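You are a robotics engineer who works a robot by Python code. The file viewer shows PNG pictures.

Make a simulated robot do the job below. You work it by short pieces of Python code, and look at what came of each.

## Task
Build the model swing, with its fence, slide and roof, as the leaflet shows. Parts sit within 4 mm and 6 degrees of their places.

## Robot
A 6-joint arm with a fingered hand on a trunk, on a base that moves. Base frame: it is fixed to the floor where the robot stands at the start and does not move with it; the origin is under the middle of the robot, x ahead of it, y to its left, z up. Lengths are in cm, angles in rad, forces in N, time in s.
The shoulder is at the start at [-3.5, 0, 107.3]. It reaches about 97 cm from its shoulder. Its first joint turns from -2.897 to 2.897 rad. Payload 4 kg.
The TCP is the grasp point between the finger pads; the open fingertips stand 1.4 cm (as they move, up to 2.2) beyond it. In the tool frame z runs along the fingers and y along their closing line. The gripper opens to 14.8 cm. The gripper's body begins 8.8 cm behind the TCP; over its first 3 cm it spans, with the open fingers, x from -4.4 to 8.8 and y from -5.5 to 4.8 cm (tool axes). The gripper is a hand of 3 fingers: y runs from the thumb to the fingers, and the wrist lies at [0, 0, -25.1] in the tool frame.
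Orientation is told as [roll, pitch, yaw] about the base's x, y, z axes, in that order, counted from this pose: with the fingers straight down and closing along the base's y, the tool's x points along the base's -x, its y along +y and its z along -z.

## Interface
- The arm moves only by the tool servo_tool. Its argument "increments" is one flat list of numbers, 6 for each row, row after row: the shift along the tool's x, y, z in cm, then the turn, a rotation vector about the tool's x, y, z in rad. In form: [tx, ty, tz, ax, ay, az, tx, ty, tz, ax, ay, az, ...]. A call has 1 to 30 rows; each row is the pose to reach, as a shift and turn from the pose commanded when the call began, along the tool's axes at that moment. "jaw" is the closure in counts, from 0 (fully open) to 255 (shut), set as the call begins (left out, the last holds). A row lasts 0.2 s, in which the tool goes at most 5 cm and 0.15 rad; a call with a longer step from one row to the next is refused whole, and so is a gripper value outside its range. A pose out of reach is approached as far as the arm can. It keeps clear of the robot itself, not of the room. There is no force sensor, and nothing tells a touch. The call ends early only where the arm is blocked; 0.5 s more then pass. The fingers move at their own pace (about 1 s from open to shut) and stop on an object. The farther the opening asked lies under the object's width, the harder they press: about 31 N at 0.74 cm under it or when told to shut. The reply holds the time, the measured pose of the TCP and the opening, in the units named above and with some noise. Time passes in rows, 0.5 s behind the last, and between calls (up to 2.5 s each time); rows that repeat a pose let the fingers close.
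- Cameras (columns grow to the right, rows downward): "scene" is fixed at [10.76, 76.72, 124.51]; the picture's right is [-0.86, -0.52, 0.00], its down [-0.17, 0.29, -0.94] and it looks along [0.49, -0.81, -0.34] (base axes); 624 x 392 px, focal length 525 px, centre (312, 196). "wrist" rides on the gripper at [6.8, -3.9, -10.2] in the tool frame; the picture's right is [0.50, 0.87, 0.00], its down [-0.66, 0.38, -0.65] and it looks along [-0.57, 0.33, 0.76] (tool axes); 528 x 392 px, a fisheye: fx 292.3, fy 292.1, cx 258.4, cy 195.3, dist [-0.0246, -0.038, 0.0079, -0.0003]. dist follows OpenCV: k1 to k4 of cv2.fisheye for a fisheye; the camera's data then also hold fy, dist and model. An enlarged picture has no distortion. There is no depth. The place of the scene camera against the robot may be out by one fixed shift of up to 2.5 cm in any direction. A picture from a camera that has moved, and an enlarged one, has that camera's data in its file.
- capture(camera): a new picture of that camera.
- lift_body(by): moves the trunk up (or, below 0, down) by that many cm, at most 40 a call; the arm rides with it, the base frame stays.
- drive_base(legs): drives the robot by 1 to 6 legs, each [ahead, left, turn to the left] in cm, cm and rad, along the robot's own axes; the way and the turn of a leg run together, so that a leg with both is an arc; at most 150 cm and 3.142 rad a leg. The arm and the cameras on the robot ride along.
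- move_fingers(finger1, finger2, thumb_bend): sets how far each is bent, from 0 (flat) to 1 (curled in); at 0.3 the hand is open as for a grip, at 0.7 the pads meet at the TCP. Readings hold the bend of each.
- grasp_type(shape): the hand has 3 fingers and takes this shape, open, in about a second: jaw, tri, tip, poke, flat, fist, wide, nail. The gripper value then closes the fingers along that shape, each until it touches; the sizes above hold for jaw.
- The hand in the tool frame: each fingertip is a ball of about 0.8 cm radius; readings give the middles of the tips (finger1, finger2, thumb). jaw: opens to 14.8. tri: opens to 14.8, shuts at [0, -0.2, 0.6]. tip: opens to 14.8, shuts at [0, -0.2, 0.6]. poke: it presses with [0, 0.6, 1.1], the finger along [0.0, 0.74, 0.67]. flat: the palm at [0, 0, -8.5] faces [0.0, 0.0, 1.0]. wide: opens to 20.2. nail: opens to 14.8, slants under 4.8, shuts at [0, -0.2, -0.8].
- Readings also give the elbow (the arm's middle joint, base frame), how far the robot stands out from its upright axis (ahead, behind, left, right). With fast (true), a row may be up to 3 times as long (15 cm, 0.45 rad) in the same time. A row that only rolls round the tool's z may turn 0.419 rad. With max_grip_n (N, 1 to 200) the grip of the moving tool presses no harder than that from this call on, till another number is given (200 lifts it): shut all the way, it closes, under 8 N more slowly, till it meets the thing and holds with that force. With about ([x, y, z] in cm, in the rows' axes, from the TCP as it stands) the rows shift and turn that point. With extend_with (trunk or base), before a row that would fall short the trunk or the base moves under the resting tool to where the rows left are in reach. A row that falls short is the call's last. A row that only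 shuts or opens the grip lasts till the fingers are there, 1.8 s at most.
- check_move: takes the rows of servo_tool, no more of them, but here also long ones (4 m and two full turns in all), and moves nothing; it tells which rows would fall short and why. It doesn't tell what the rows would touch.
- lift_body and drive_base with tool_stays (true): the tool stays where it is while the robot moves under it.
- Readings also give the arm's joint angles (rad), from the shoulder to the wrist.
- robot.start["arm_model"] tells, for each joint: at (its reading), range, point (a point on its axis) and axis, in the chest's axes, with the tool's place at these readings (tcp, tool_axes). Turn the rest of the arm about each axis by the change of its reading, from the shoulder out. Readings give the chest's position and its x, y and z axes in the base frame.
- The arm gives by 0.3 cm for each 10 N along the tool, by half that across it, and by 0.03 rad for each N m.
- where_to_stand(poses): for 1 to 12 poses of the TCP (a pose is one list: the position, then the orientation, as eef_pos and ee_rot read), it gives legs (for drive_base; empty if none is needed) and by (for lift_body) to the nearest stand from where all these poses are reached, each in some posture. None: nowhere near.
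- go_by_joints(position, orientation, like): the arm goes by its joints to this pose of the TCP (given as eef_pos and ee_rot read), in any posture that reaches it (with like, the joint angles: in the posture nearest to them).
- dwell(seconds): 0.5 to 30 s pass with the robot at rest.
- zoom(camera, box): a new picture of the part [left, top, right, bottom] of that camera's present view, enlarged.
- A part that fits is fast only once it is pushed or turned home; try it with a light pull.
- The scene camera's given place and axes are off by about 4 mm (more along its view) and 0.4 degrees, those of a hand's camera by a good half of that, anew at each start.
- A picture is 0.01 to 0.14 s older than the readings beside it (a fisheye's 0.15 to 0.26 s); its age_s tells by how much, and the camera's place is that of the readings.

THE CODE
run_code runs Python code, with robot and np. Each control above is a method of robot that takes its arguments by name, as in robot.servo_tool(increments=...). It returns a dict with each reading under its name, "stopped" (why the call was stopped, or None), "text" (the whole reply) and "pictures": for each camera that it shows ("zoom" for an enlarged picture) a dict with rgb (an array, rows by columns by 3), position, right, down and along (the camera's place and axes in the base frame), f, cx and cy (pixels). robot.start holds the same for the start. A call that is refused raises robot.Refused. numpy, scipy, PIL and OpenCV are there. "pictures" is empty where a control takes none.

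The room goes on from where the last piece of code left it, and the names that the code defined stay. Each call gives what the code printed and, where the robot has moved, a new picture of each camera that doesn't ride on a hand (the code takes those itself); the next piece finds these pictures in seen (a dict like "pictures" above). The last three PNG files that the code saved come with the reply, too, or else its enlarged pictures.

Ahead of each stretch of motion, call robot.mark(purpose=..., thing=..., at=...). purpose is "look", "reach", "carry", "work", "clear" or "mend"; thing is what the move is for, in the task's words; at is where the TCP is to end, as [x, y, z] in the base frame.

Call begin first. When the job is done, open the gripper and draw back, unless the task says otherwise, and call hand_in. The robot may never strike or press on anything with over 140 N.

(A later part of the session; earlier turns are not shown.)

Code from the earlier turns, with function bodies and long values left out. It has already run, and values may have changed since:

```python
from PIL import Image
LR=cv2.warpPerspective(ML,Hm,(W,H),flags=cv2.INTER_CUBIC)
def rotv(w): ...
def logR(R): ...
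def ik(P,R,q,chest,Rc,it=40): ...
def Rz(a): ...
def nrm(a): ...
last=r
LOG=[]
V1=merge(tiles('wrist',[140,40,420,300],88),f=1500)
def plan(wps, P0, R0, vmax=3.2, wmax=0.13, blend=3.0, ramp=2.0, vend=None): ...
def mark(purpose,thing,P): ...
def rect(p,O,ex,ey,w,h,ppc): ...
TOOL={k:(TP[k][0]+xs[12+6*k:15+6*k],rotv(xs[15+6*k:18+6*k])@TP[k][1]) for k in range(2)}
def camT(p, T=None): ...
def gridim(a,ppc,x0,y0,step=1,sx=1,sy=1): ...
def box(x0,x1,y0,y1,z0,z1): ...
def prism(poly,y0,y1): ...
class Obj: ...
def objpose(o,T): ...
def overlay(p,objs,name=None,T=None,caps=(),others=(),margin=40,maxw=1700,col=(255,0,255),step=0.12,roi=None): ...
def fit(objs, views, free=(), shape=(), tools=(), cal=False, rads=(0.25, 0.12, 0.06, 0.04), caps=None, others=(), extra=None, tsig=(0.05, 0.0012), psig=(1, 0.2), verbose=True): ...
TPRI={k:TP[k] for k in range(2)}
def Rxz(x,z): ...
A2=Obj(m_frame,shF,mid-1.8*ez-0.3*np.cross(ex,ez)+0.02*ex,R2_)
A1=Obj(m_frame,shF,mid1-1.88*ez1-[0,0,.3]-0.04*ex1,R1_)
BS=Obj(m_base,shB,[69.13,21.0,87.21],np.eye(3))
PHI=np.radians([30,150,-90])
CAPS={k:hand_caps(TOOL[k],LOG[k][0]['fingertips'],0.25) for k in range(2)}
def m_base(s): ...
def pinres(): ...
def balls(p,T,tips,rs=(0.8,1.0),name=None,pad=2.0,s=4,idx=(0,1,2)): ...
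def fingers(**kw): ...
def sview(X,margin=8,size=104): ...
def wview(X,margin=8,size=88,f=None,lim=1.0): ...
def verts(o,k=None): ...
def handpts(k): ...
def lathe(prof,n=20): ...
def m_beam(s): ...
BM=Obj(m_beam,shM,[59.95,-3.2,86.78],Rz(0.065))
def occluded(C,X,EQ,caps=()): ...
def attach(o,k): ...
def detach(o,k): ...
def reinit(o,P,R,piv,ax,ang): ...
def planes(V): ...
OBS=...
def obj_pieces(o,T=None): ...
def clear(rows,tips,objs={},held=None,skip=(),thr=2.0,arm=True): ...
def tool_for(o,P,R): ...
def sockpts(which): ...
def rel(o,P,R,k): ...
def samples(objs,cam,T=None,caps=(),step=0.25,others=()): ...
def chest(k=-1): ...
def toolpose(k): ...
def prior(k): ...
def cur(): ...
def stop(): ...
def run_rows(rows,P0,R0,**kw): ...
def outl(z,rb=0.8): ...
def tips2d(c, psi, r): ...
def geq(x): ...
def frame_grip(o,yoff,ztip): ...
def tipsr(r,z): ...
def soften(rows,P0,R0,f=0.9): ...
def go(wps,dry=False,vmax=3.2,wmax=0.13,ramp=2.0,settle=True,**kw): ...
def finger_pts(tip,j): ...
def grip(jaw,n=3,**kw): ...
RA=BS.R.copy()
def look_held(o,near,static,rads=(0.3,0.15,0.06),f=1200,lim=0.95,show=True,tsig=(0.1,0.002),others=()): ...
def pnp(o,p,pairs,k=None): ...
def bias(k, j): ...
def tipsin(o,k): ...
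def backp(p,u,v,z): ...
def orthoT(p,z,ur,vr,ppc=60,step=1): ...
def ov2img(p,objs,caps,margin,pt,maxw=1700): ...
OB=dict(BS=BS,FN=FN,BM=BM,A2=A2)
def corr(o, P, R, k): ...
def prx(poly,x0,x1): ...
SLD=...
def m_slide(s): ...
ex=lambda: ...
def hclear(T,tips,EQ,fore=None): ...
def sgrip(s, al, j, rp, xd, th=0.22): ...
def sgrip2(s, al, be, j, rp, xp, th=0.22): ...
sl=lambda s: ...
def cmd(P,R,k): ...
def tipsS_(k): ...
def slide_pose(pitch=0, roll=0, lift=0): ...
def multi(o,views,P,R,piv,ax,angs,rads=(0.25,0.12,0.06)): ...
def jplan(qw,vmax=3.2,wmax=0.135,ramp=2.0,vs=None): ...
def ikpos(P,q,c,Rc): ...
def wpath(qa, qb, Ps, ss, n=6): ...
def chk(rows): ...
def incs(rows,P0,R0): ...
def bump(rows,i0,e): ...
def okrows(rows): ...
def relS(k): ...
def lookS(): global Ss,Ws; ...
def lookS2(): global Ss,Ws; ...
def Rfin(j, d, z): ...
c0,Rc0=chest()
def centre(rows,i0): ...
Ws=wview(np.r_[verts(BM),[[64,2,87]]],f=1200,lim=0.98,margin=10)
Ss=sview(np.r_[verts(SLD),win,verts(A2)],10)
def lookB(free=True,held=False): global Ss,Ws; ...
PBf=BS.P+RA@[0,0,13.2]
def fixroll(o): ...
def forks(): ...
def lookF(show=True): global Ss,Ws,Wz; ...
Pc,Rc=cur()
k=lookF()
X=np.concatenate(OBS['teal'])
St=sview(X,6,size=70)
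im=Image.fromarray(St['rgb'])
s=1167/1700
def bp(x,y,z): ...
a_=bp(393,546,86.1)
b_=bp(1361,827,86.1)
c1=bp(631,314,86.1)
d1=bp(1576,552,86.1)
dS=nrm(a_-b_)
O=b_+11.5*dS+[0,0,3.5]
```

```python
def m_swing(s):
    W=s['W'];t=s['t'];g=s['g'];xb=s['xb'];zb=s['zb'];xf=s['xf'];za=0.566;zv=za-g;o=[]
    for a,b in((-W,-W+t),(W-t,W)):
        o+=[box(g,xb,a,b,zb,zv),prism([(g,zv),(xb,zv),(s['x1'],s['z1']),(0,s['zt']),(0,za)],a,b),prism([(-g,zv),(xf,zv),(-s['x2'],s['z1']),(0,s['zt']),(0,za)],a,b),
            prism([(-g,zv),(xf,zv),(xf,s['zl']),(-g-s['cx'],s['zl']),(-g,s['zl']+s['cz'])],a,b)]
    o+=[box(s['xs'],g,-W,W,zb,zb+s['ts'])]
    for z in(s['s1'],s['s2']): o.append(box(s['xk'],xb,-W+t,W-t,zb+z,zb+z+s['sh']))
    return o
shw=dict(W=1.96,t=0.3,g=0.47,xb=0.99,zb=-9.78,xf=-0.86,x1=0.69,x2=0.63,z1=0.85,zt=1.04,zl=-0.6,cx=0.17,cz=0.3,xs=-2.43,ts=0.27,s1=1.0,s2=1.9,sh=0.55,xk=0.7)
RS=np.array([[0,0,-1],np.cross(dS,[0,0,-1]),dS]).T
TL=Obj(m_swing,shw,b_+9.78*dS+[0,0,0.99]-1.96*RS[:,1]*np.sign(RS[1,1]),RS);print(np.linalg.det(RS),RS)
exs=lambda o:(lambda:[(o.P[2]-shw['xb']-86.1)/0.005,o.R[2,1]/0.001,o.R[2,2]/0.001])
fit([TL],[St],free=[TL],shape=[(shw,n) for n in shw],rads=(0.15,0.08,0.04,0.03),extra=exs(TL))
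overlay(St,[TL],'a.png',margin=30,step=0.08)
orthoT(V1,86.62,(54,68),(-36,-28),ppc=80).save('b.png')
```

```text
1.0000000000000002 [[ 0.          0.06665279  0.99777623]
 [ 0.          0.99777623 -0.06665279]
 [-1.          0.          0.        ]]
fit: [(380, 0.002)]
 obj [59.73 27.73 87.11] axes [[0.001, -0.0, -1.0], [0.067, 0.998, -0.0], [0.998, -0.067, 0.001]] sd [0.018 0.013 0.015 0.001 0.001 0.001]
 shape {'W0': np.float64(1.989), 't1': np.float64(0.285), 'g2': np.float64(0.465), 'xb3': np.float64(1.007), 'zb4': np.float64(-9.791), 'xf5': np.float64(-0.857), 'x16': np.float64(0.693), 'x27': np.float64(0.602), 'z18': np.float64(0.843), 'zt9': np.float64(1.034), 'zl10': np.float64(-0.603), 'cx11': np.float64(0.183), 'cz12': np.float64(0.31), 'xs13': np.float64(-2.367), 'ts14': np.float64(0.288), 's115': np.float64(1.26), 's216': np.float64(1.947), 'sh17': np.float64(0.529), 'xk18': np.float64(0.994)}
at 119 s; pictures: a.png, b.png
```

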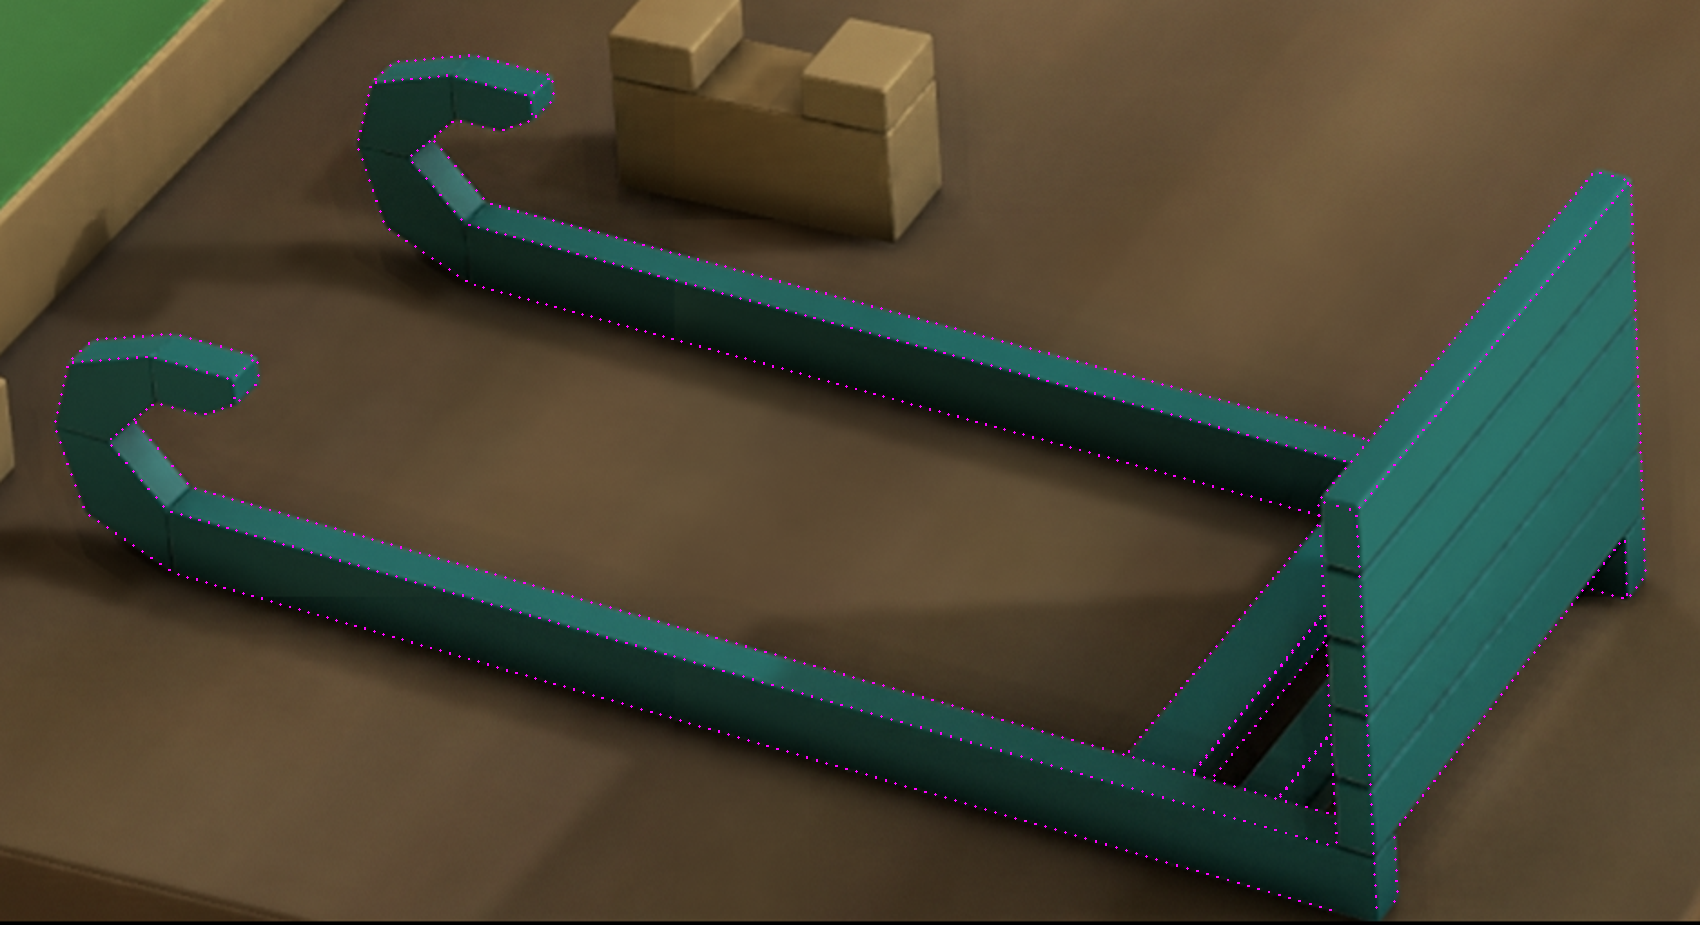

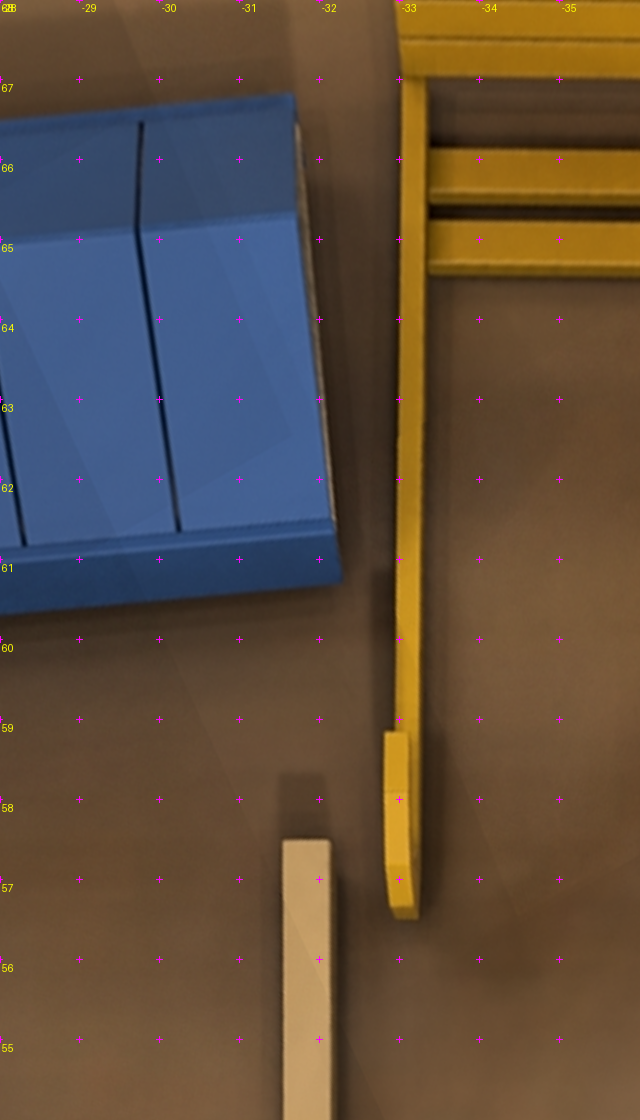

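```python
dY=nrm(np.array([-1,0.008,0]));RY=np.array([[0,0,-1],np.cross(dY,[0,0,-1]),dY]).T
YL=Obj(m_swing,shw,np.array([57.57,-34.97,87.11]),RY)
shw.update(s1=1.1,s2=2.0,sh=0.6,xk=0.75)
exs2=lambda:exs(TL)()+exs(YL)()
fit([YL,TL],[(V1,[YL]),(St,[TL])],free=[YL,TL],shape=[(shw,n) for n in('s1','s2','sh','xk')],rads=(0.15,0.08,0.04,0.03),extra=exs2)
overlay(V1,[YL],'a.png',margin=30,step=0.08)
OBS.pop('teal',None);OBS.pop('yellow',None);OB['TL']=TL;OB['YL']=YL
def wgrip(j,rp=1.6,xg=-1.45):
    Rg=Rfin(j,[0,0,1],[1,0,0]);zp=shw['zb']-0.8
    tips=tipsr(rp,.58);e=np.array([np.cos(PHI[j]),np.sin(PHI[j]),0]);tips[j]=list((shw['ts']+1.6-rp/2)*e+[0,0,.58])
    return np.array([xg-0.58,0,zp+rp/2]),Rg,tips
def spose(vb,th,bx=0,bz=0):
    # swing tilted by th; beam at (bx,0,bz) in the swing's frame
    R=RA@rotv(np.array([0,th,0]));return PBf+[0,vb,0]-R@[bx,0,bz],R
EQs={n:[planes(V) for V in OBS[n]] for n in('tray','plate','vblocks','table')}
for n,o in dict(BS=BS,A1=A1,A2=A2,SLD=SLD).items(): EQs[n]=[planes(V) for V in obj_pieces(o)]
P0,R0=cur()
for j in(0,2):
  Pg,Rg,tips=wgrip(j)
  for o,vb in((TL,-3.35),(YL,3.35)):
    Tp=(o.P+o.R@Pg,o.R@Rg)
    qs=[ik(*Tp,[0,0.5,0,2,0,0.7,q7],c0,Rc0) for q7 in(-2.5,0,2.5)];print(j,vb,[(q.round(2).tolist(),round(e,2)) for q,e in qs])
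    for th in(45,25,15,10,6):
        P,R=spose(vb,np.radians(th));Tf=(P+R@Pg,R@Rg);q,e=ik(*Tf,[-0.4,0.6,0,2,-2,1,(0 if j==0 else -2)],c0,Rc0)
        print('   ',th,q.round(2),round(e,2),{n:v for n,v in hclear(Tf,tipsr(2.6,.58),EQs).items() if v[0]<1.6})
```

```text
fit: [(400, 0.007), (358, 0.003)]
 obj [ 57.5  -34.92  87.11] axes [[0.0, -0.0, -1.0], [-0.011, -1.0, 0.0], [-1.0, 0.011, -0.0]] sd [0.011 0.004 0.005 0.001 0.001 0.001]
 obj [59.72 27.73 87.11] axes [[0.001, -0.0, -1.0], [0.067, 0.998, -0.0], [0.998, -0.067, 0.001]] sd [0.007 0.007 0.005 0.001 0.001 0.001]
 shape {'s10': np.float64(0.973), 's21': np.float64(1.868), 'sh2': np.float64(0.686), 'xk3': np.float64(0.733)}
0 -3.35 [([-0.74, 0.53, 0.0, 1.66, -0.15, 0.84, -4.34], np.float64(0.0)), ([-0.74, 0.53, 0.0, 1.66, -0.15, 0.84, 1.95], np.float64(0.0)), ([-0.74, 0.53, 0.0, 1.66, -0.15, 0.84, 1.95], np.float64(0.0))]
    45 [-0.65  0.31  0.    2.11 -1.79  0.53 -3.  ] 0.0 {}
    25 [-0.67  0.52  0.    2.19 -2.34  0.98 -2.42] 0.0 {'BS': (1.56, 'f1.2'), 'A1': (1.22, 'f1.2')}
    15 [-0.65  0.65  0.    2.16 -2.44  1.22 -2.31] 0.0 {'vblocks': (1.13, 'f2.0'), 'BS': (0.42, 'f1.2'), 'A1': (0.34, 'f1.2')}
    10 [-0.64  0.72  0.    2.13 -2.48  1.34 -2.27] 0.0 {'plate': (0.86, 'f2.0'), 'vblocks': (0.43, 'palm'), 'BS': (-0.21, 'f1.1'), 'A1': (-0.13, 'f1.2')}
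    6 [-0.63  0.78  0.    2.1  -2.5   1.42 -2.25] 0.0 {'tray': (1.09, 'palm'), 'plate': (0.31, 'f2.0'), 'vblocks': (-0.53, 'palm'), 'BS': (-0.55, 'f1.1'), 'A1': (-0.45, 'f1.1')}
0 3.35 [([0.46, 0.77, 0.0, 1.14, 0.09, 1.09, -2.58], np.float64(0.0)), ([0.46, 0.77, 0.0, 1.14, 0.09, 1.09, -2.58], np.float64(0.0)), ([0.46, 0.77, 0.0, 1.14, 0.09, 1.09, 3.7], np.float64(0.0))]
    45 [-0.77  0.4   0.    1.97 -1.6   0.61 -3.12] 0.0 {}
    25 [-0.79  0.59  0.    2.04 -2.17  0.97 -2.53] 0.0 {'BS': (1.56, 'f2.2'), 'A2': (1.23, 'f2.2')}
    15 [-0.77  0.71  0.    2.01 -2.3   1.19 -2.41] 0.0 {'vblocks': (1.14, 'f1.0'), 'BS': (0.41, 'f2.2'), 'A2': (0.32, 'f2.2')}
    10 [-0.76  0.77  0.    1.98 -2.34  1.29 -2.37] 0.0 {'plate': (0.86, 'f2.0'), 'vblocks': (0.43, 'palm'), 'BS': (-0.21, 'f2.1'), 'A2': (-0.06, 'f2.2')}
    6 [-0.75  0.82  0.    1.95 -2.38  1.37 -2.35] 0.0 {'tray': (1.09, 'palm'), 'plate': (0.31, 'f2.0'), 'vblocks': (-0.53, 'palm'), 'BS': (-0.55, 'f2.1'), 'A2': (-0.48, 'f2.1')}
2 -3.35 [([-0.74, 0.53, 0.0, 1.66, -0.15, 0.84, -2.24], np.float64(0.0)), ([-0.74, 0.53, 0.0, 1.66, -0.15, 0.84, -2.24], np.float64(0.0)), ([-0.74, 0.53, 0.0, 1.66, -0.15, 0.84, 4.04], np.float64(0.0))]
    45 [-0.65  0.31  0.    2.11 -1.79  0.53 -0.9 ] 0.0 {}
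    25 [-0.67  0.52  0.    2.19 -2.34  0.98 -0.32] 0.0 {'BS': (1.56, 'f0.2'), 'A1': (1.22, 'f0.2')}
    15 [-0.65  0.65  0.    2.16 -2.44  1.22 -0.21] 0.0 {'vblocks': (1.13, 'f1.0'), 'BS': (0.42, 'f0.2'), 'A1': (0.34, 'f0.2')}
    10 [-0.64  0.72  0.    2.13 -2.48  1.34 -0.18] 0.0 {'plate': (0.86, 'f1.0'), 'vblocks': (0.43, 'palm'), 'BS': (-0.21, 'f0.1'), 'A1': (-0.13, 'f0.2')}
    6 [-0.63  0.78  0.    2.1  -2.5   1.42 -0.16] 0.0 {'tray': (1.09, 'palm'), 'plate': (0.31, 'f1.0'), 'vblocks': (-0.53, 'palm'), 'BS': (-0.55, 'f0.1'), 'A1': (-0.45, 'f0.1')}
2 3.35 [([0.46, 0.77, 0.0, 1.14, 0.09, 1.09, -0.49], np.float64(0.0)), ([0.46, 0.77, 0.0, 1.14, 0.09, 1.09, -0.49], np.float64(0.0)), ([0.46, 0.77, 0.0, 1.14, 0.09, 1.09, -0.49], np.float64(0.0))]
    45 [-0.77  0.4   0.    1.97 -1.6   0.61 -1.03] 0.0 {}
    25 [-0.79  0.59  0.    2.04 -2.17  0.97 -0.44] 0.0 {'BS': (1.56, 'f1.2'), 'A2': (1.23, 'f1.2')}
    15 [-0.77  0.71  0.    2.01 -2.3   1.19 -0.32] 0.0 {'vblocks': (1.14, 'f0.0'), 'BS': (0.41, 'f1.2'), 'A2': (0.32, 'f1.2')}
    10 [-0.76  0.77  0.    1.98 -2.34  1.29 -0.28] 0.0 {'plate': (0.86, 'f1.0'), 'vblocks': (0.43, 'palm'), 'BS': (-0.21, 'f1.1'), 'A2': (-0.06, 'f1.2')}
    6 [-0.75  0.82  0.    1.95 -2.38  1.37 -0.25] 0.0 {'tray': (1.09, 'palm'), 'plate': (0.31, 'f1.0'), 'vblocks': (-0.53, 'palm'), 'BS': (-0.55, 'f1.1'), 'A2': (-0.48, 'f1.1')}
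at 119 s; pictures: a.png
```

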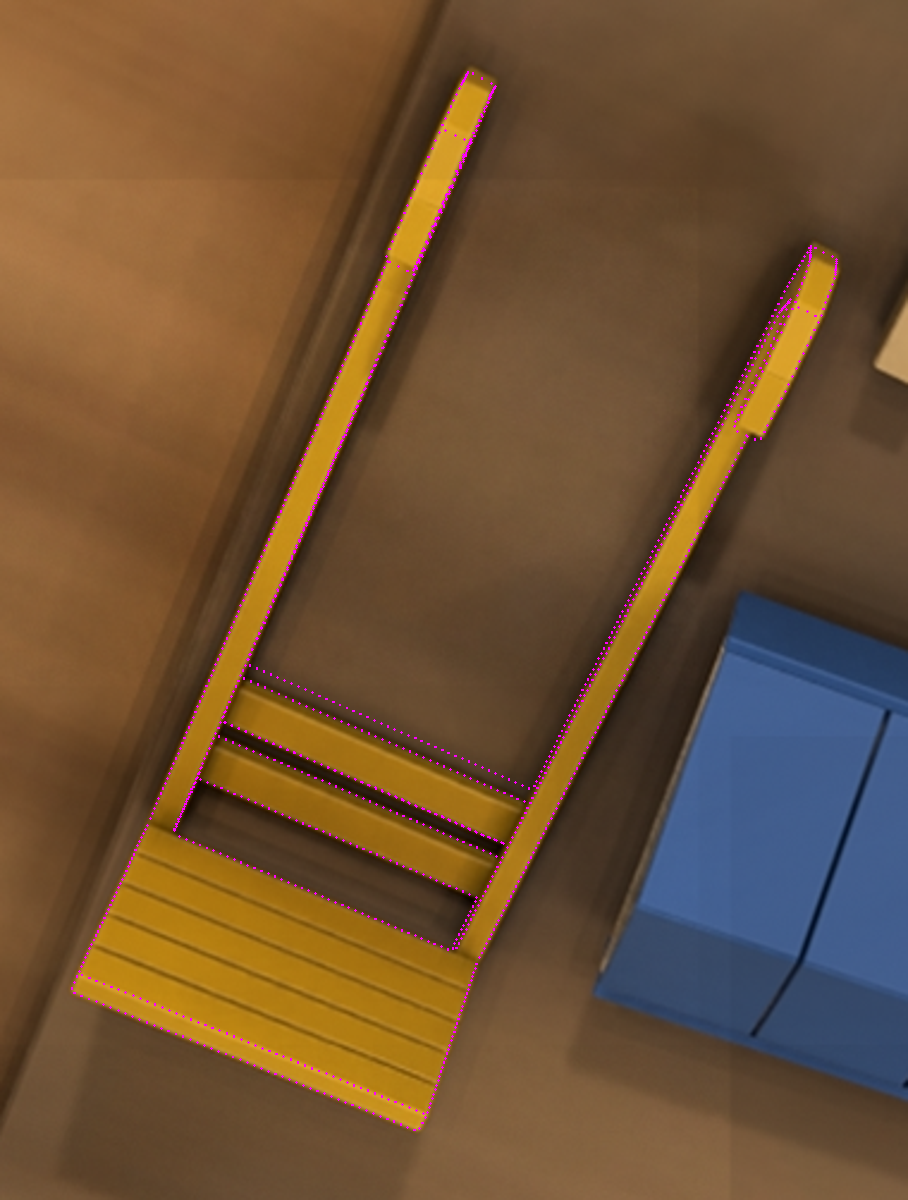

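```python
Pc,Rc=cur();detach(BM,k);BM.P=BM.P-[0,0,0.1];OB['BM']=BM
mark('clear','beam',Pc+[-1,0,4.5])
rows=[(Pc-[0,0,0.08],Rc)]*3+plan([(Pc+[0,0,2],Rc,1.2),(Pc+[-1.2,0,4.6],Rc,1.5)],Pc-[0,0,0.08],Rc);rows=soften(rows,Pc,Rc)
r=run_rows(rows,Pc,Rc,jaw=184,max_grip_n=10)
k=lookF()
```

```text
t 121.6 at [ 67.67  20.98 105.99] err [ 0.12 -0.13  0.05] [0.001 0.01  0.001] w 4.13 bend [0.59, 0.59, 0.59] chest z 107.79
fit: [(835, 0.009), (766, 0.008)]
 obj [ 69.05  21.22 100.5 ] axes [[1.0, -0.005, -0.009], [0.005, 1.0, -0.0], [0.009, 0.0, 1.0]] sd [0.012 0.016 0.008 0.001 0.081 0.001]
 obj [69.07 13.67 87.29] axes [[1.0, 0.001, 0.003], [-0.001, 1.0, -0.007], [-0.003, 0.007, 1.0]] sd [0.005 0.007 0.006 0.001 0.001 0.002]
 obj [69.07 28.73 87.28] axes [[1.0, -0.01, -0.003], [0.01, 1.0, 0.008], [0.003, -0.008, 1.0]] sd [0.015 0.01  0.008 0.001 0.001 0.002]
 tool 59 [ 67.76  21.13 105.89] [ 0.09  0.15 -0.09] [-0.0017 -0.0033 -0.0002]
centre [-0.01  0.07  0.03] L [-0.01  0.09  0.02] R [-0.02 -0.04  0.01]
at 122 s; pictures: scene, b.png, a.png
```

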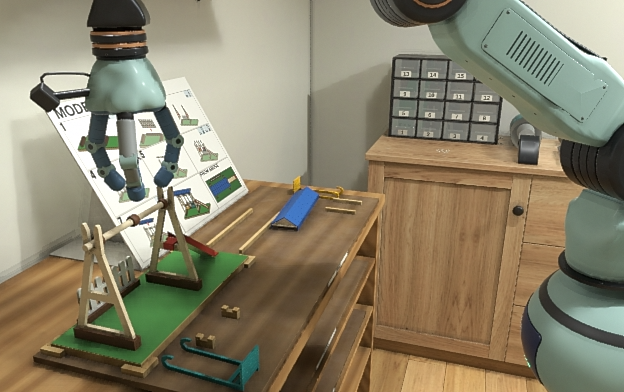

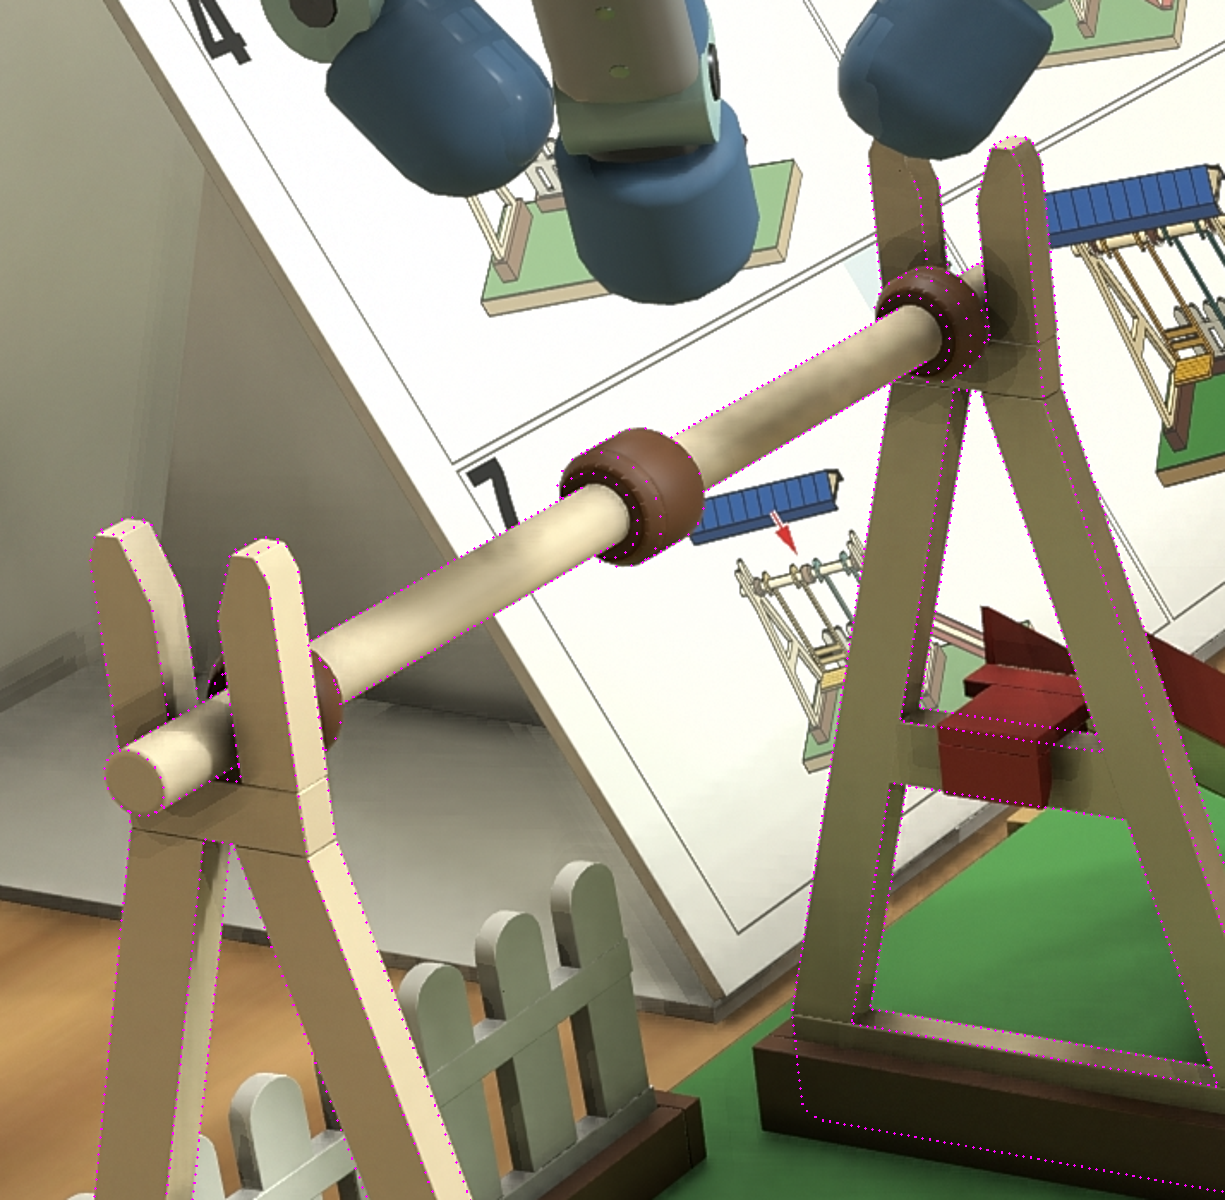

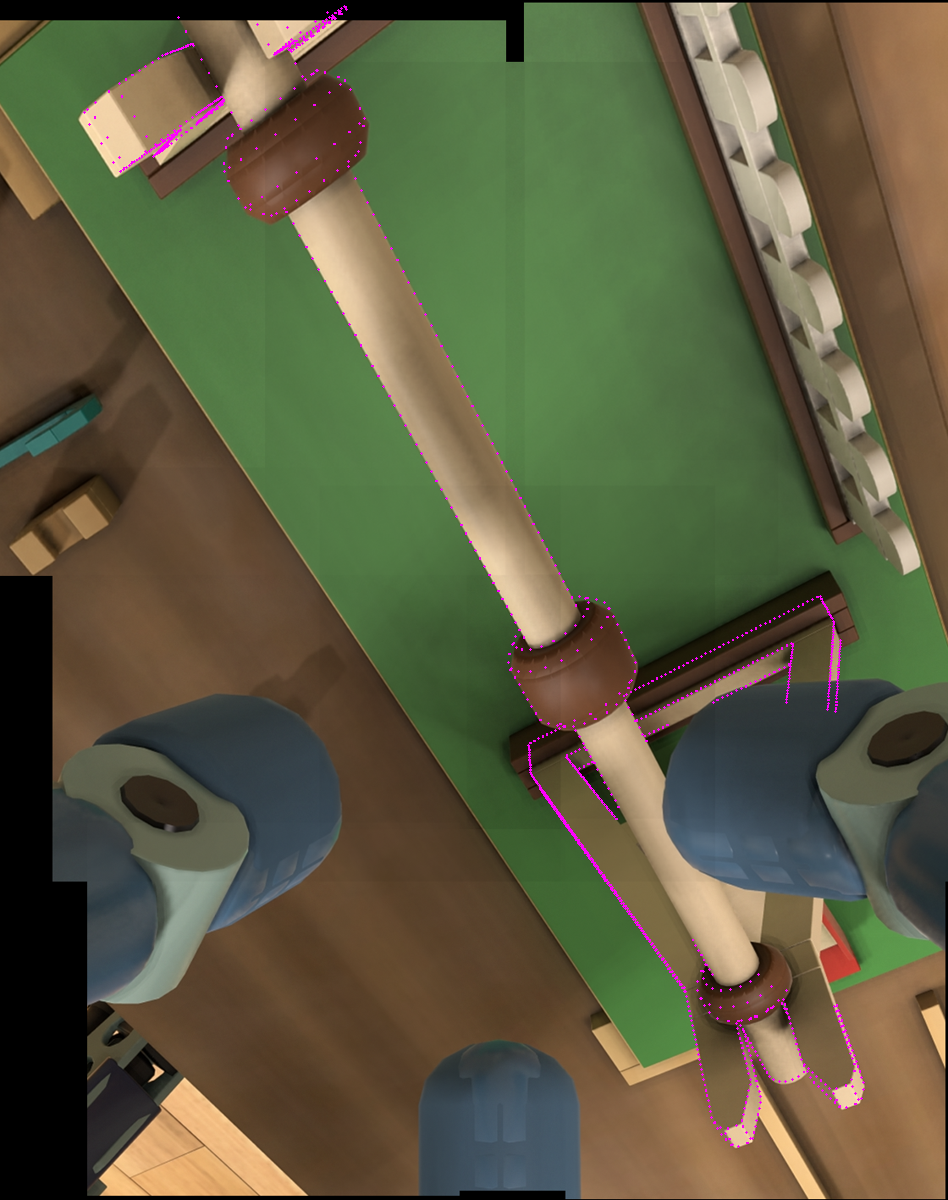

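```python
A2.P=np.array([69.09,28.65,87.27]);A2.R=RA.copy()
Pg,Rg,tipsW=wgrip(2,1.8,-1.5)
Tp=(TL.P+TL.R@Pg,TL.R@Rg);pre=Tp[0]+[0,0,2.7]-0.36*TL.R[:,2]
c0,Rc0=chest();q0=np.array(last['joint angles']);P0,R0=cur()
qa,_=ik(P0,R0,q0,c0,Rc0)
qd,e2=ik(pre,Tp[1],[-0.74,0.53,0,1.66,-0.15,0.84,-2.24],c0,Rc0);qc,_=ik(pre+[0,0,1.5],Tp[1],qd,c0,Rc0)
# tool stays pointing down: yaw the long way round
yaw=logR(Tp[1]@R0.T)[2];print(yaw);yaw=yaw if yaw>0 else yaw+2*np.pi
Ps=[P0,P0+[-6,1.5,-0.5],(53,26.5,98),pre+[0,0,1.5]];fr=[0,0.28,0.75,1]
wps=[(np.array(Ps[i]),Rz(yaw*fr[i])@R0) for i in(1,2)]+[(Ps[3],Tp[1]),(pre,Tp[1],0.9)]
rows=go(wps,dry=True,wmax=0.148);clear(rows,tipsr(2.8,.58),OB,thr=3)
```

```text
-2.1732686912391106
rows 33 ikerr 0.00 margins [2.11 1.36 0.75 2.71 0.48 0.76] max dq [0.01 0.03 0.05 0.01 0.03 0.14] qend [-0.75  0.48  0.    1.65 -0.15  0.89 -2.24]
clearance: {('A2', 'hand'): (2.84, 6, 'f0.1'), ('TL', 'hand'): (1.03, 32, 'f0.2'), ('vblocks', 'hand'): (2.91, 31, 'f2.2')}
at 122 s; pictures: none, as the robot has not moved
```

```python
mark('reach','teal swing',Tp[0])
go(wps,wmax=0.19,jaw=220,fast=True)
def lookW(o,free=False,extra=None,static=(),show=True):
    global Ws,Ss
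    k=stop()
    Ws=wview(verts(o,k),f=1200,lim=0.98,margin=14);Ss=sview(verts(o,k),14)
    fit([o]+list(static),[Ws,(Ss,[o])],free=[o] if free else [],tools=[k],rads=(0.3,0.15,0.06),caps=CAPS,tsig=(0.1,0.004),extra=extra,others=[x for x in OB.values() if x is not o and x not in static])
    if show: overlay(Ss,[o],'b.png',caps=CAPS[k],margin=100);overlay(Ws,[o],'a.png',caps=CAPS[k],margin=100)
    tipsW_(o,k);return k
def tipsW_(o,k):
    P,R=objpose(o,TOOL[k])
    for t in LOG[k][0]['fingertips']:
        X=R.T@(TOOL[k][0]+TOOL[k][1]@np.array(t)-P);print('tip x %.2f y %.2f z(from underside) %.2f r %.2f'%(X[0],X[1],X[2]-shw['zb'],np.hypot(t[0],t[1])))
k=lookW(TL)
```

```text
rows 27 ikerr 0.00 margins [2.11 1.36 0.75 2.71 0.48 0.76] max dq [0.01 0.04 0.07 0.01 0.04 0.18] qend [-0.75  0.48  0.    1.65 -0.15  0.89 -2.24]
t 127.2 at [49.58 28.42 92.04] err [-0.12  0.02  0.16] [-0.002  0.004 -0.005] w 2.01 bend [0.65, 0.64, 0.65] chest z 107.79
fit: [(344, 0.003), (332, 0.003)]
 tool 60 [49.64 28.44 92.1 ] [0.06 0.02 0.05] [-0.0012 -0.0007 -0.0032]
tip x -4.43 y -1.55 z(from underside) -1.22 r 1.81
tip x -4.34 y 1.60 z(from underside) -1.12 r 1.77
tip x -4.37 y 0.03 z(from underside) 1.46 r 1.78
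at 127 s; pictures: scene, b.png, a.png
```

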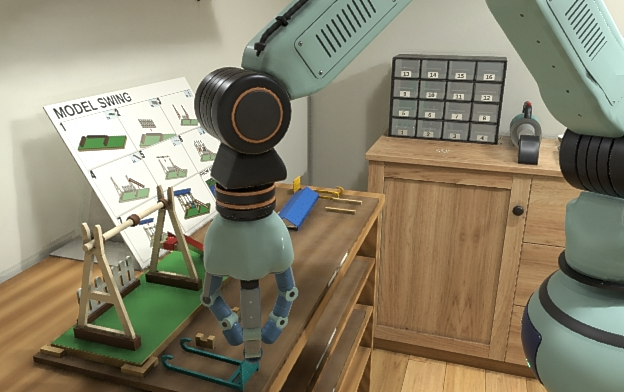

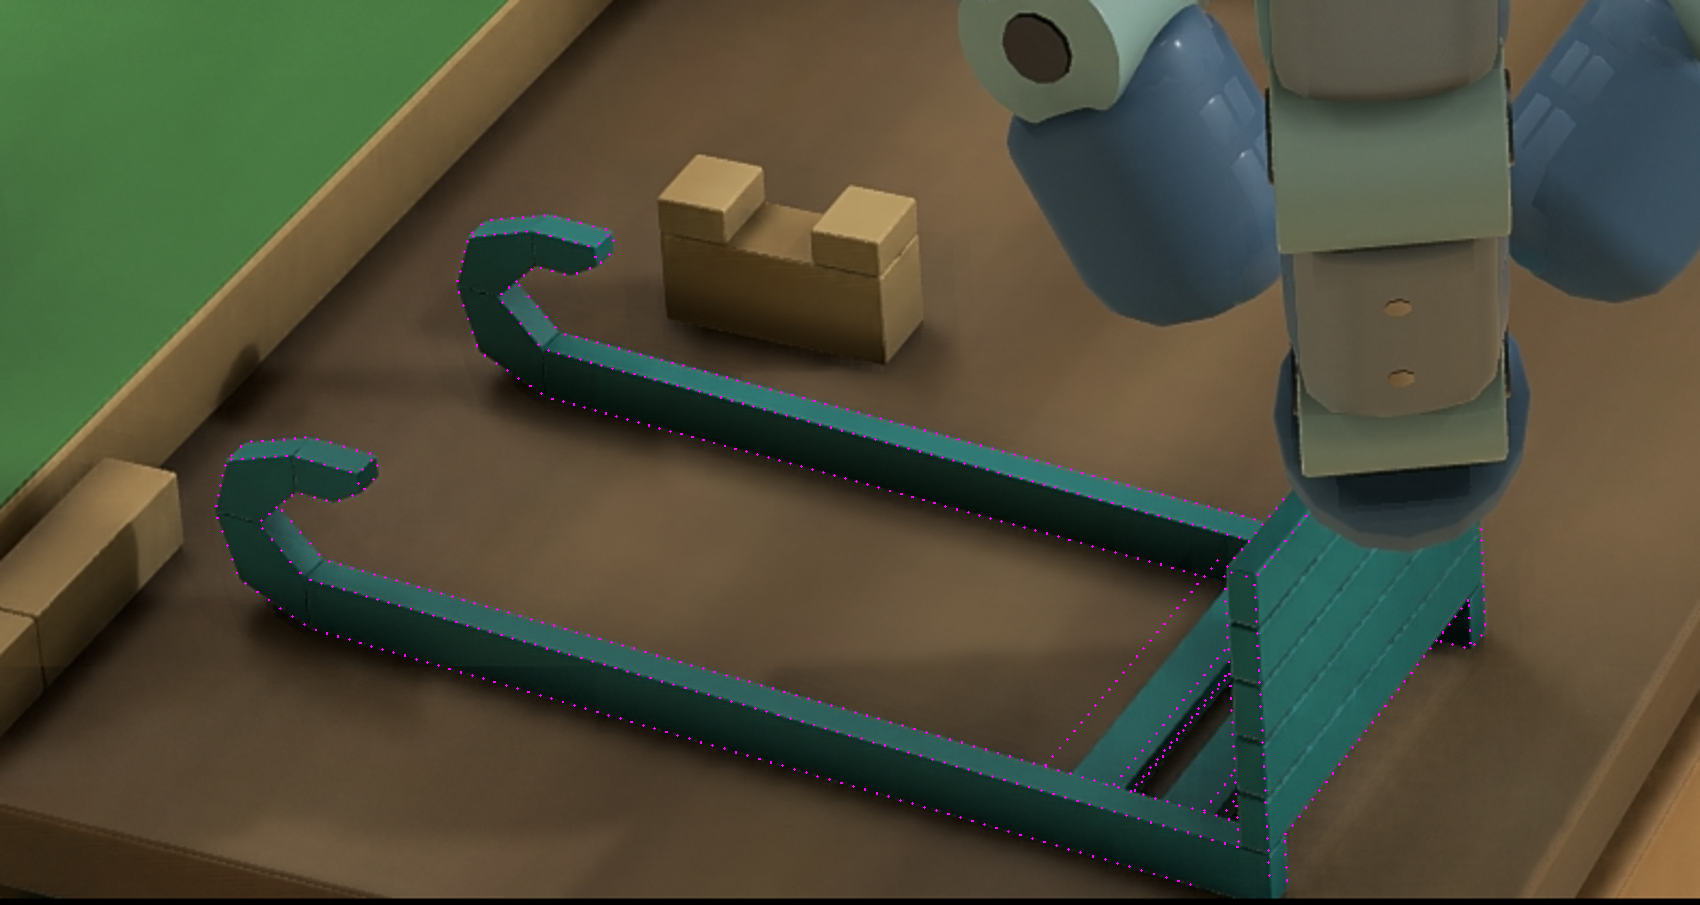

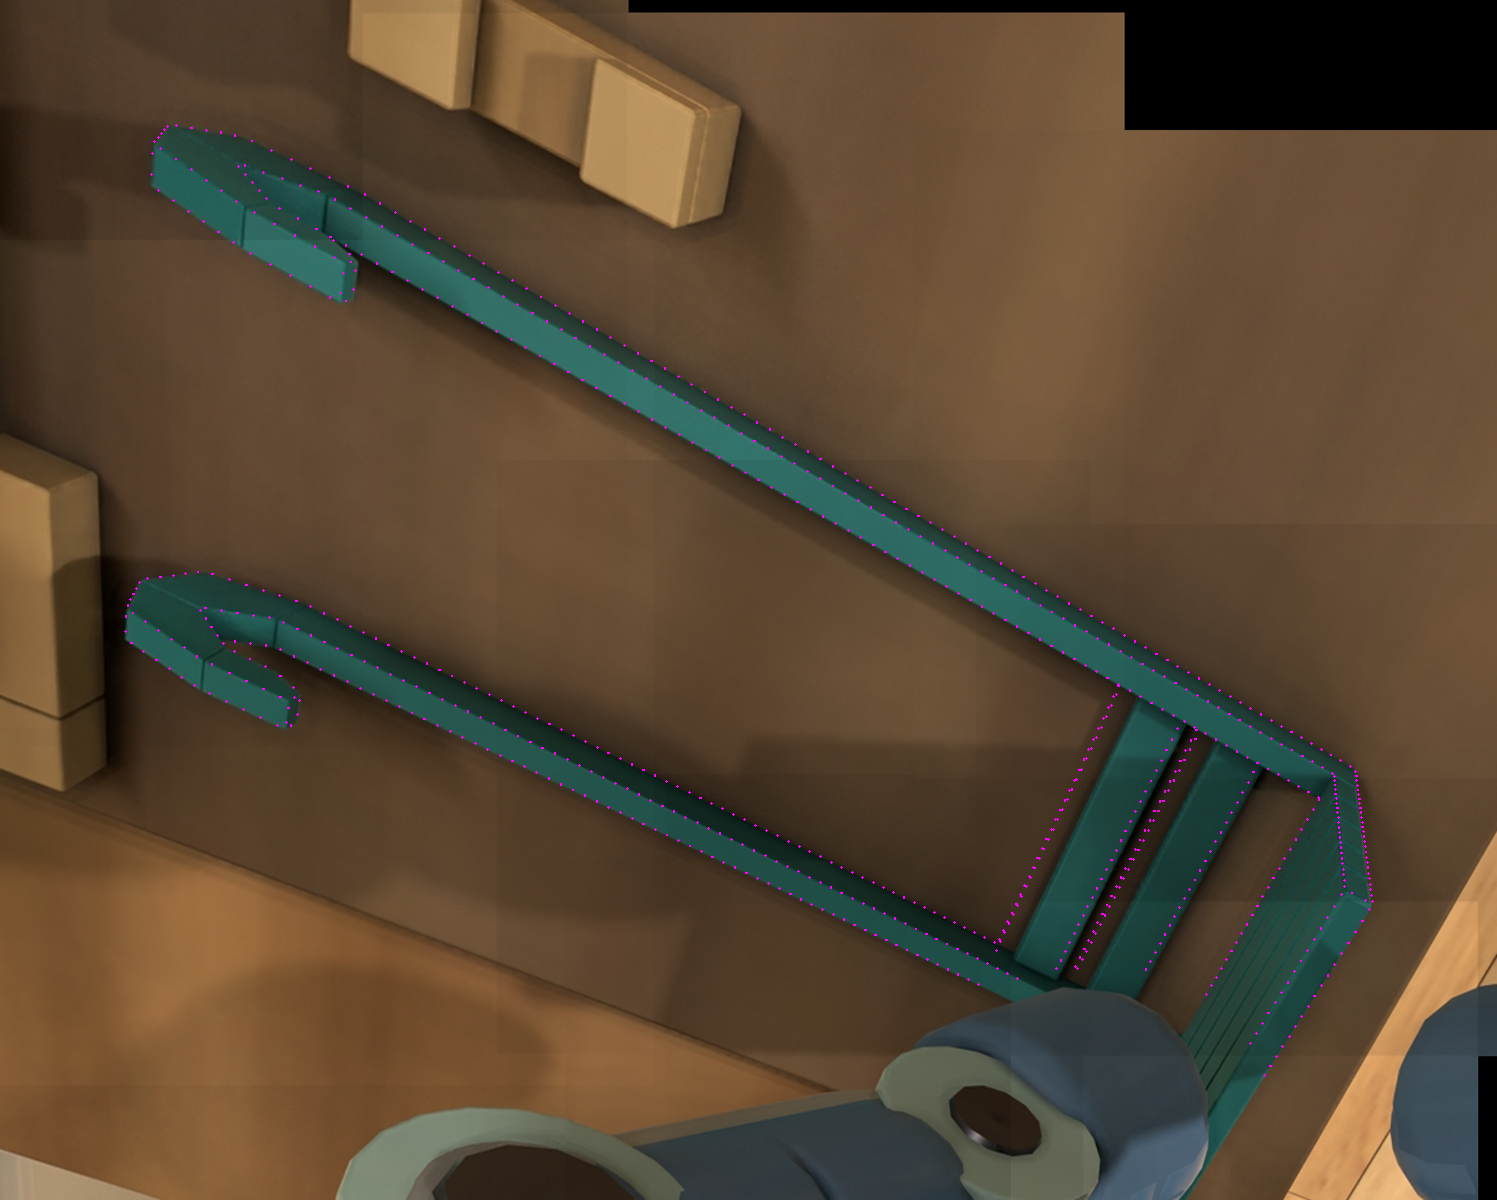

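```python
shw.update(s1=0.92,s2=1.8,sh=0.5,xk=0.7)
fit([TL,YL],[(Ws,[TL]),(St,[TL]),(V1,[YL])],shape=[(shw,n) for n in('s1','s2','sh','xk')],rads=(0.1,0.05,0.03),caps=CAPS)
Pc,Rc=cur();Rn=TL.R@Rg
P1=Pc+[0,0,-2.75]-0.02*TL.R[:,1];P2=P1+[0,0,-0.1]+0.33*TL.R[:,2]
go([(P1+[0,0,0.5],Rn,0.8),(P1,Rn,0.4),(P2,Rn,0.25)])
k=lookW(TL,free=True,extra=exs(TL))
```

```text
fit: [(382, 0.003), (379, 0.003), (415, 0.007)]
 shape {'s10': np.float64(0.902), 's21': np.float64(1.801), 'sh2': np.float64(0.55), 'xk3': np.float64(0.82)}
rows 9 ikerr 0.00 margins [2.11 1.53 0.9  2.71 1.11 0.76] max dq [0.   0.01 0.01 0.   0.02 0.01] qend [-0.74  0.53  0.    1.66 -0.15  0.84 -2.24]
t 129.5 at [49.93 28.3  89.18] err [-0.04 -0.1  -0.07] [-0.005  0.004  0.003] w 2.01 bend [0.65, 0.64, 0.65] chest z 107.79
fit: [(328, 0.003), (279, 0.003)]
 obj [59.73 27.73 87.11] axes [[0.0, -0.0, -1.0], [0.067, 0.998, -0.0], [0.998, -0.067, 0.0]] sd [0.007 0.007 0.005 0.001 0.001 0.001]
 tool 61 [49.97 28.39 89.16] [ 0.04  0.09 -0.01] [-0.0002  0.0002 -0.0024]
tip x -1.50 y -1.58 z(from underside) -0.88 r 1.81
tip x -1.40 y 1.57 z(from underside) -0.81 r 1.77
tip x -1.43 y 0.02 z(from underside) 1.79 r 1.78
at 129 s; pictures: scene, b.png, a.png
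```

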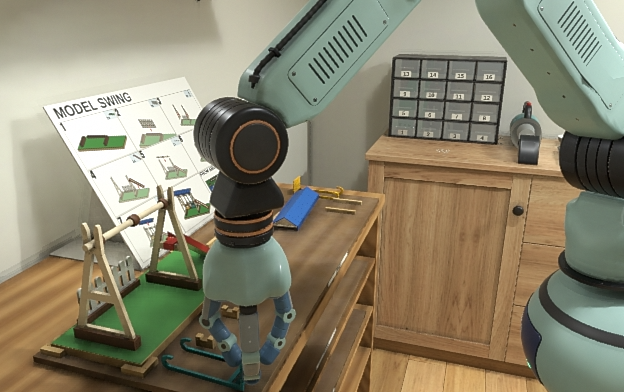

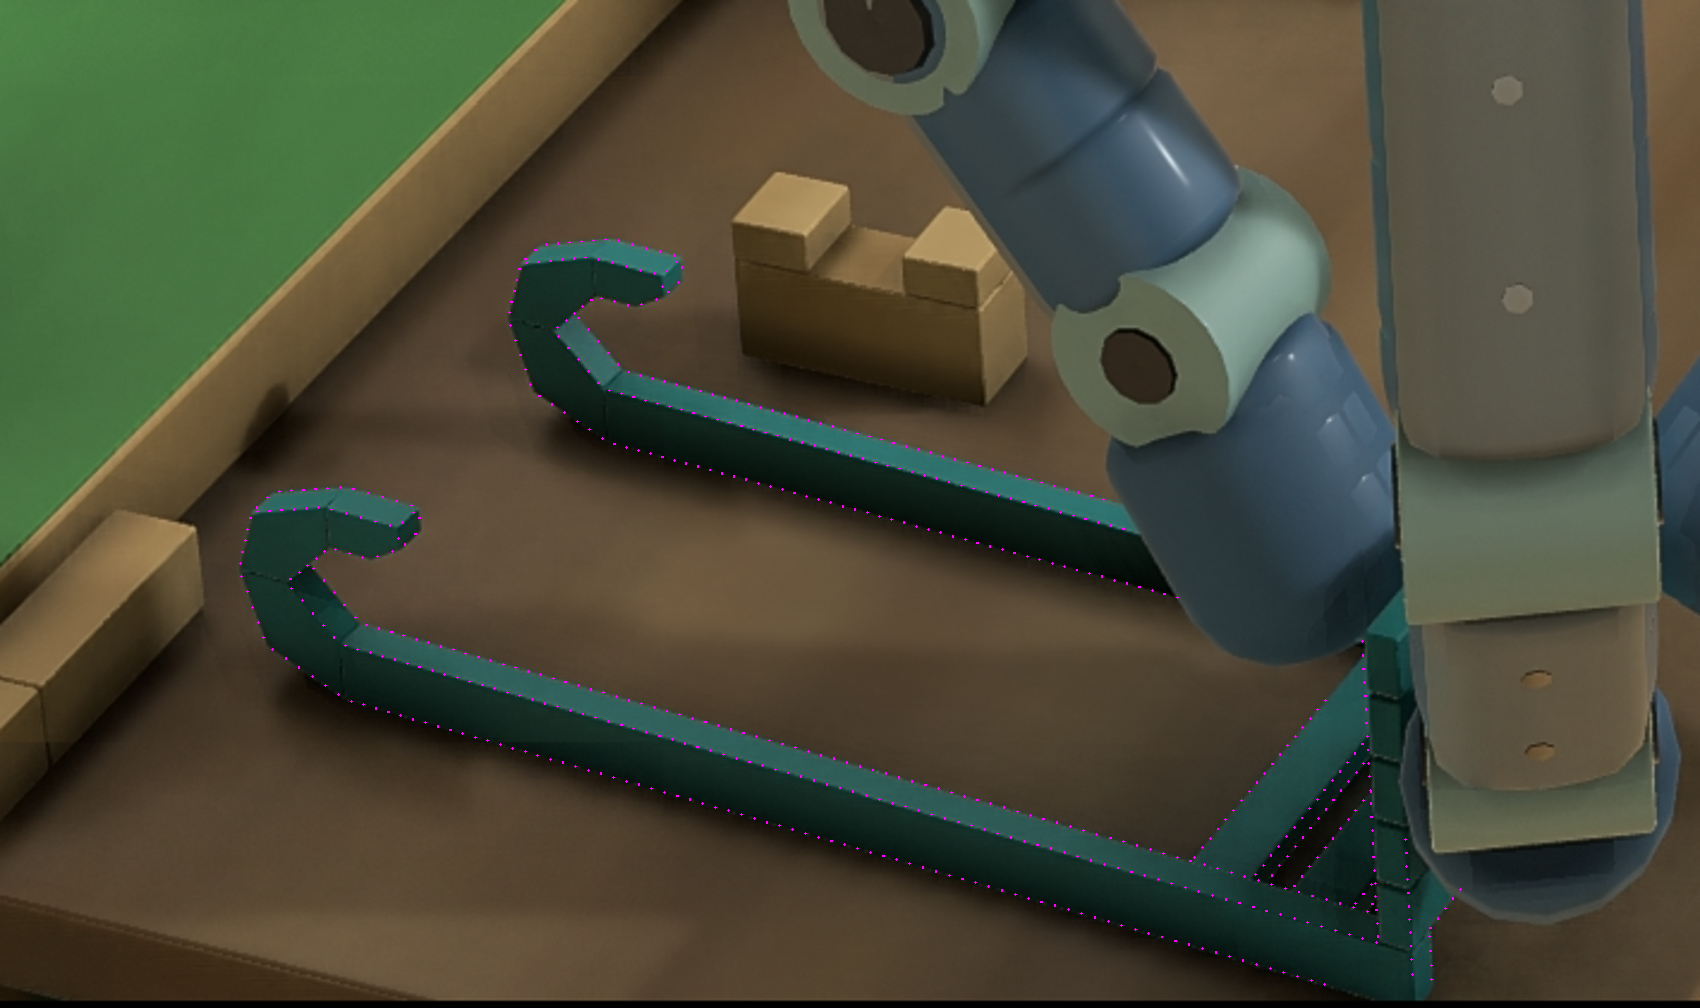

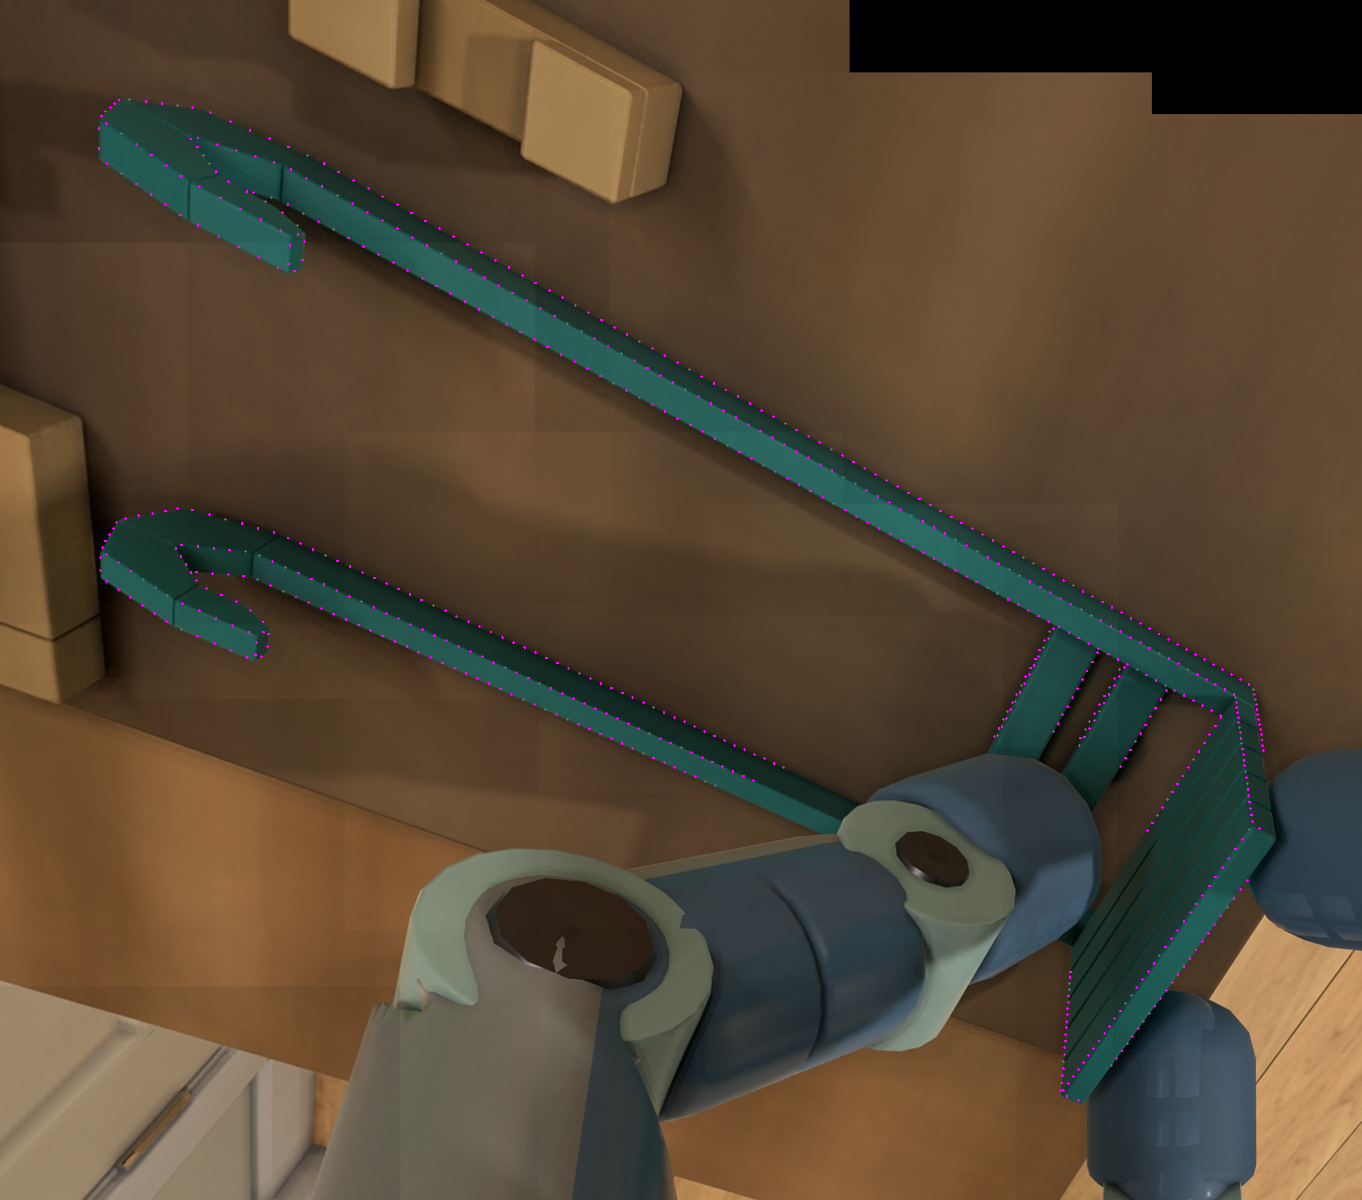

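```python
fingers(thumb_bend=0.712)
k=stop();TOOL[k]=TPRI[k]=TOOL[k-1]
k=lookW(TL,free=True)
print(np.degrees(logR(TL.R@RS.T)))
```

```text
None [0.64, 0.64, 0.7] [[1.49, 1.01, 0.6], [-1.6, 1.03, 0.58], [0.01, -0.63, 0.4]] 0.72 fingers
fit: [(257, 0.003), (257, 0.004)]
 obj [59.53 27.51 86.98] axes [[0.001, -0.005, -1.0], [0.077, 0.997, -0.005], [0.997, -0.077, 0.001]] sd [0.038 0.055 0.047 0.002 0.002 0.002]
 tool 62 [49.8  28.29 89.06] [-0.17 -0.1  -0.1 ] [-0.0038  0.0037 -0.0056]
tip x -1.50 y -1.48 z(from underside) -0.98 r 1.80
tip x -1.51 y 1.61 z(from underside) -1.01 r 1.90
tip x -1.68 y 0.01 z(from underside) 0.66 r 0.63
[-0.28962737 -0.03133027 -0.57657709]
at 131 s; pictures: scene, b.png, a.png
```

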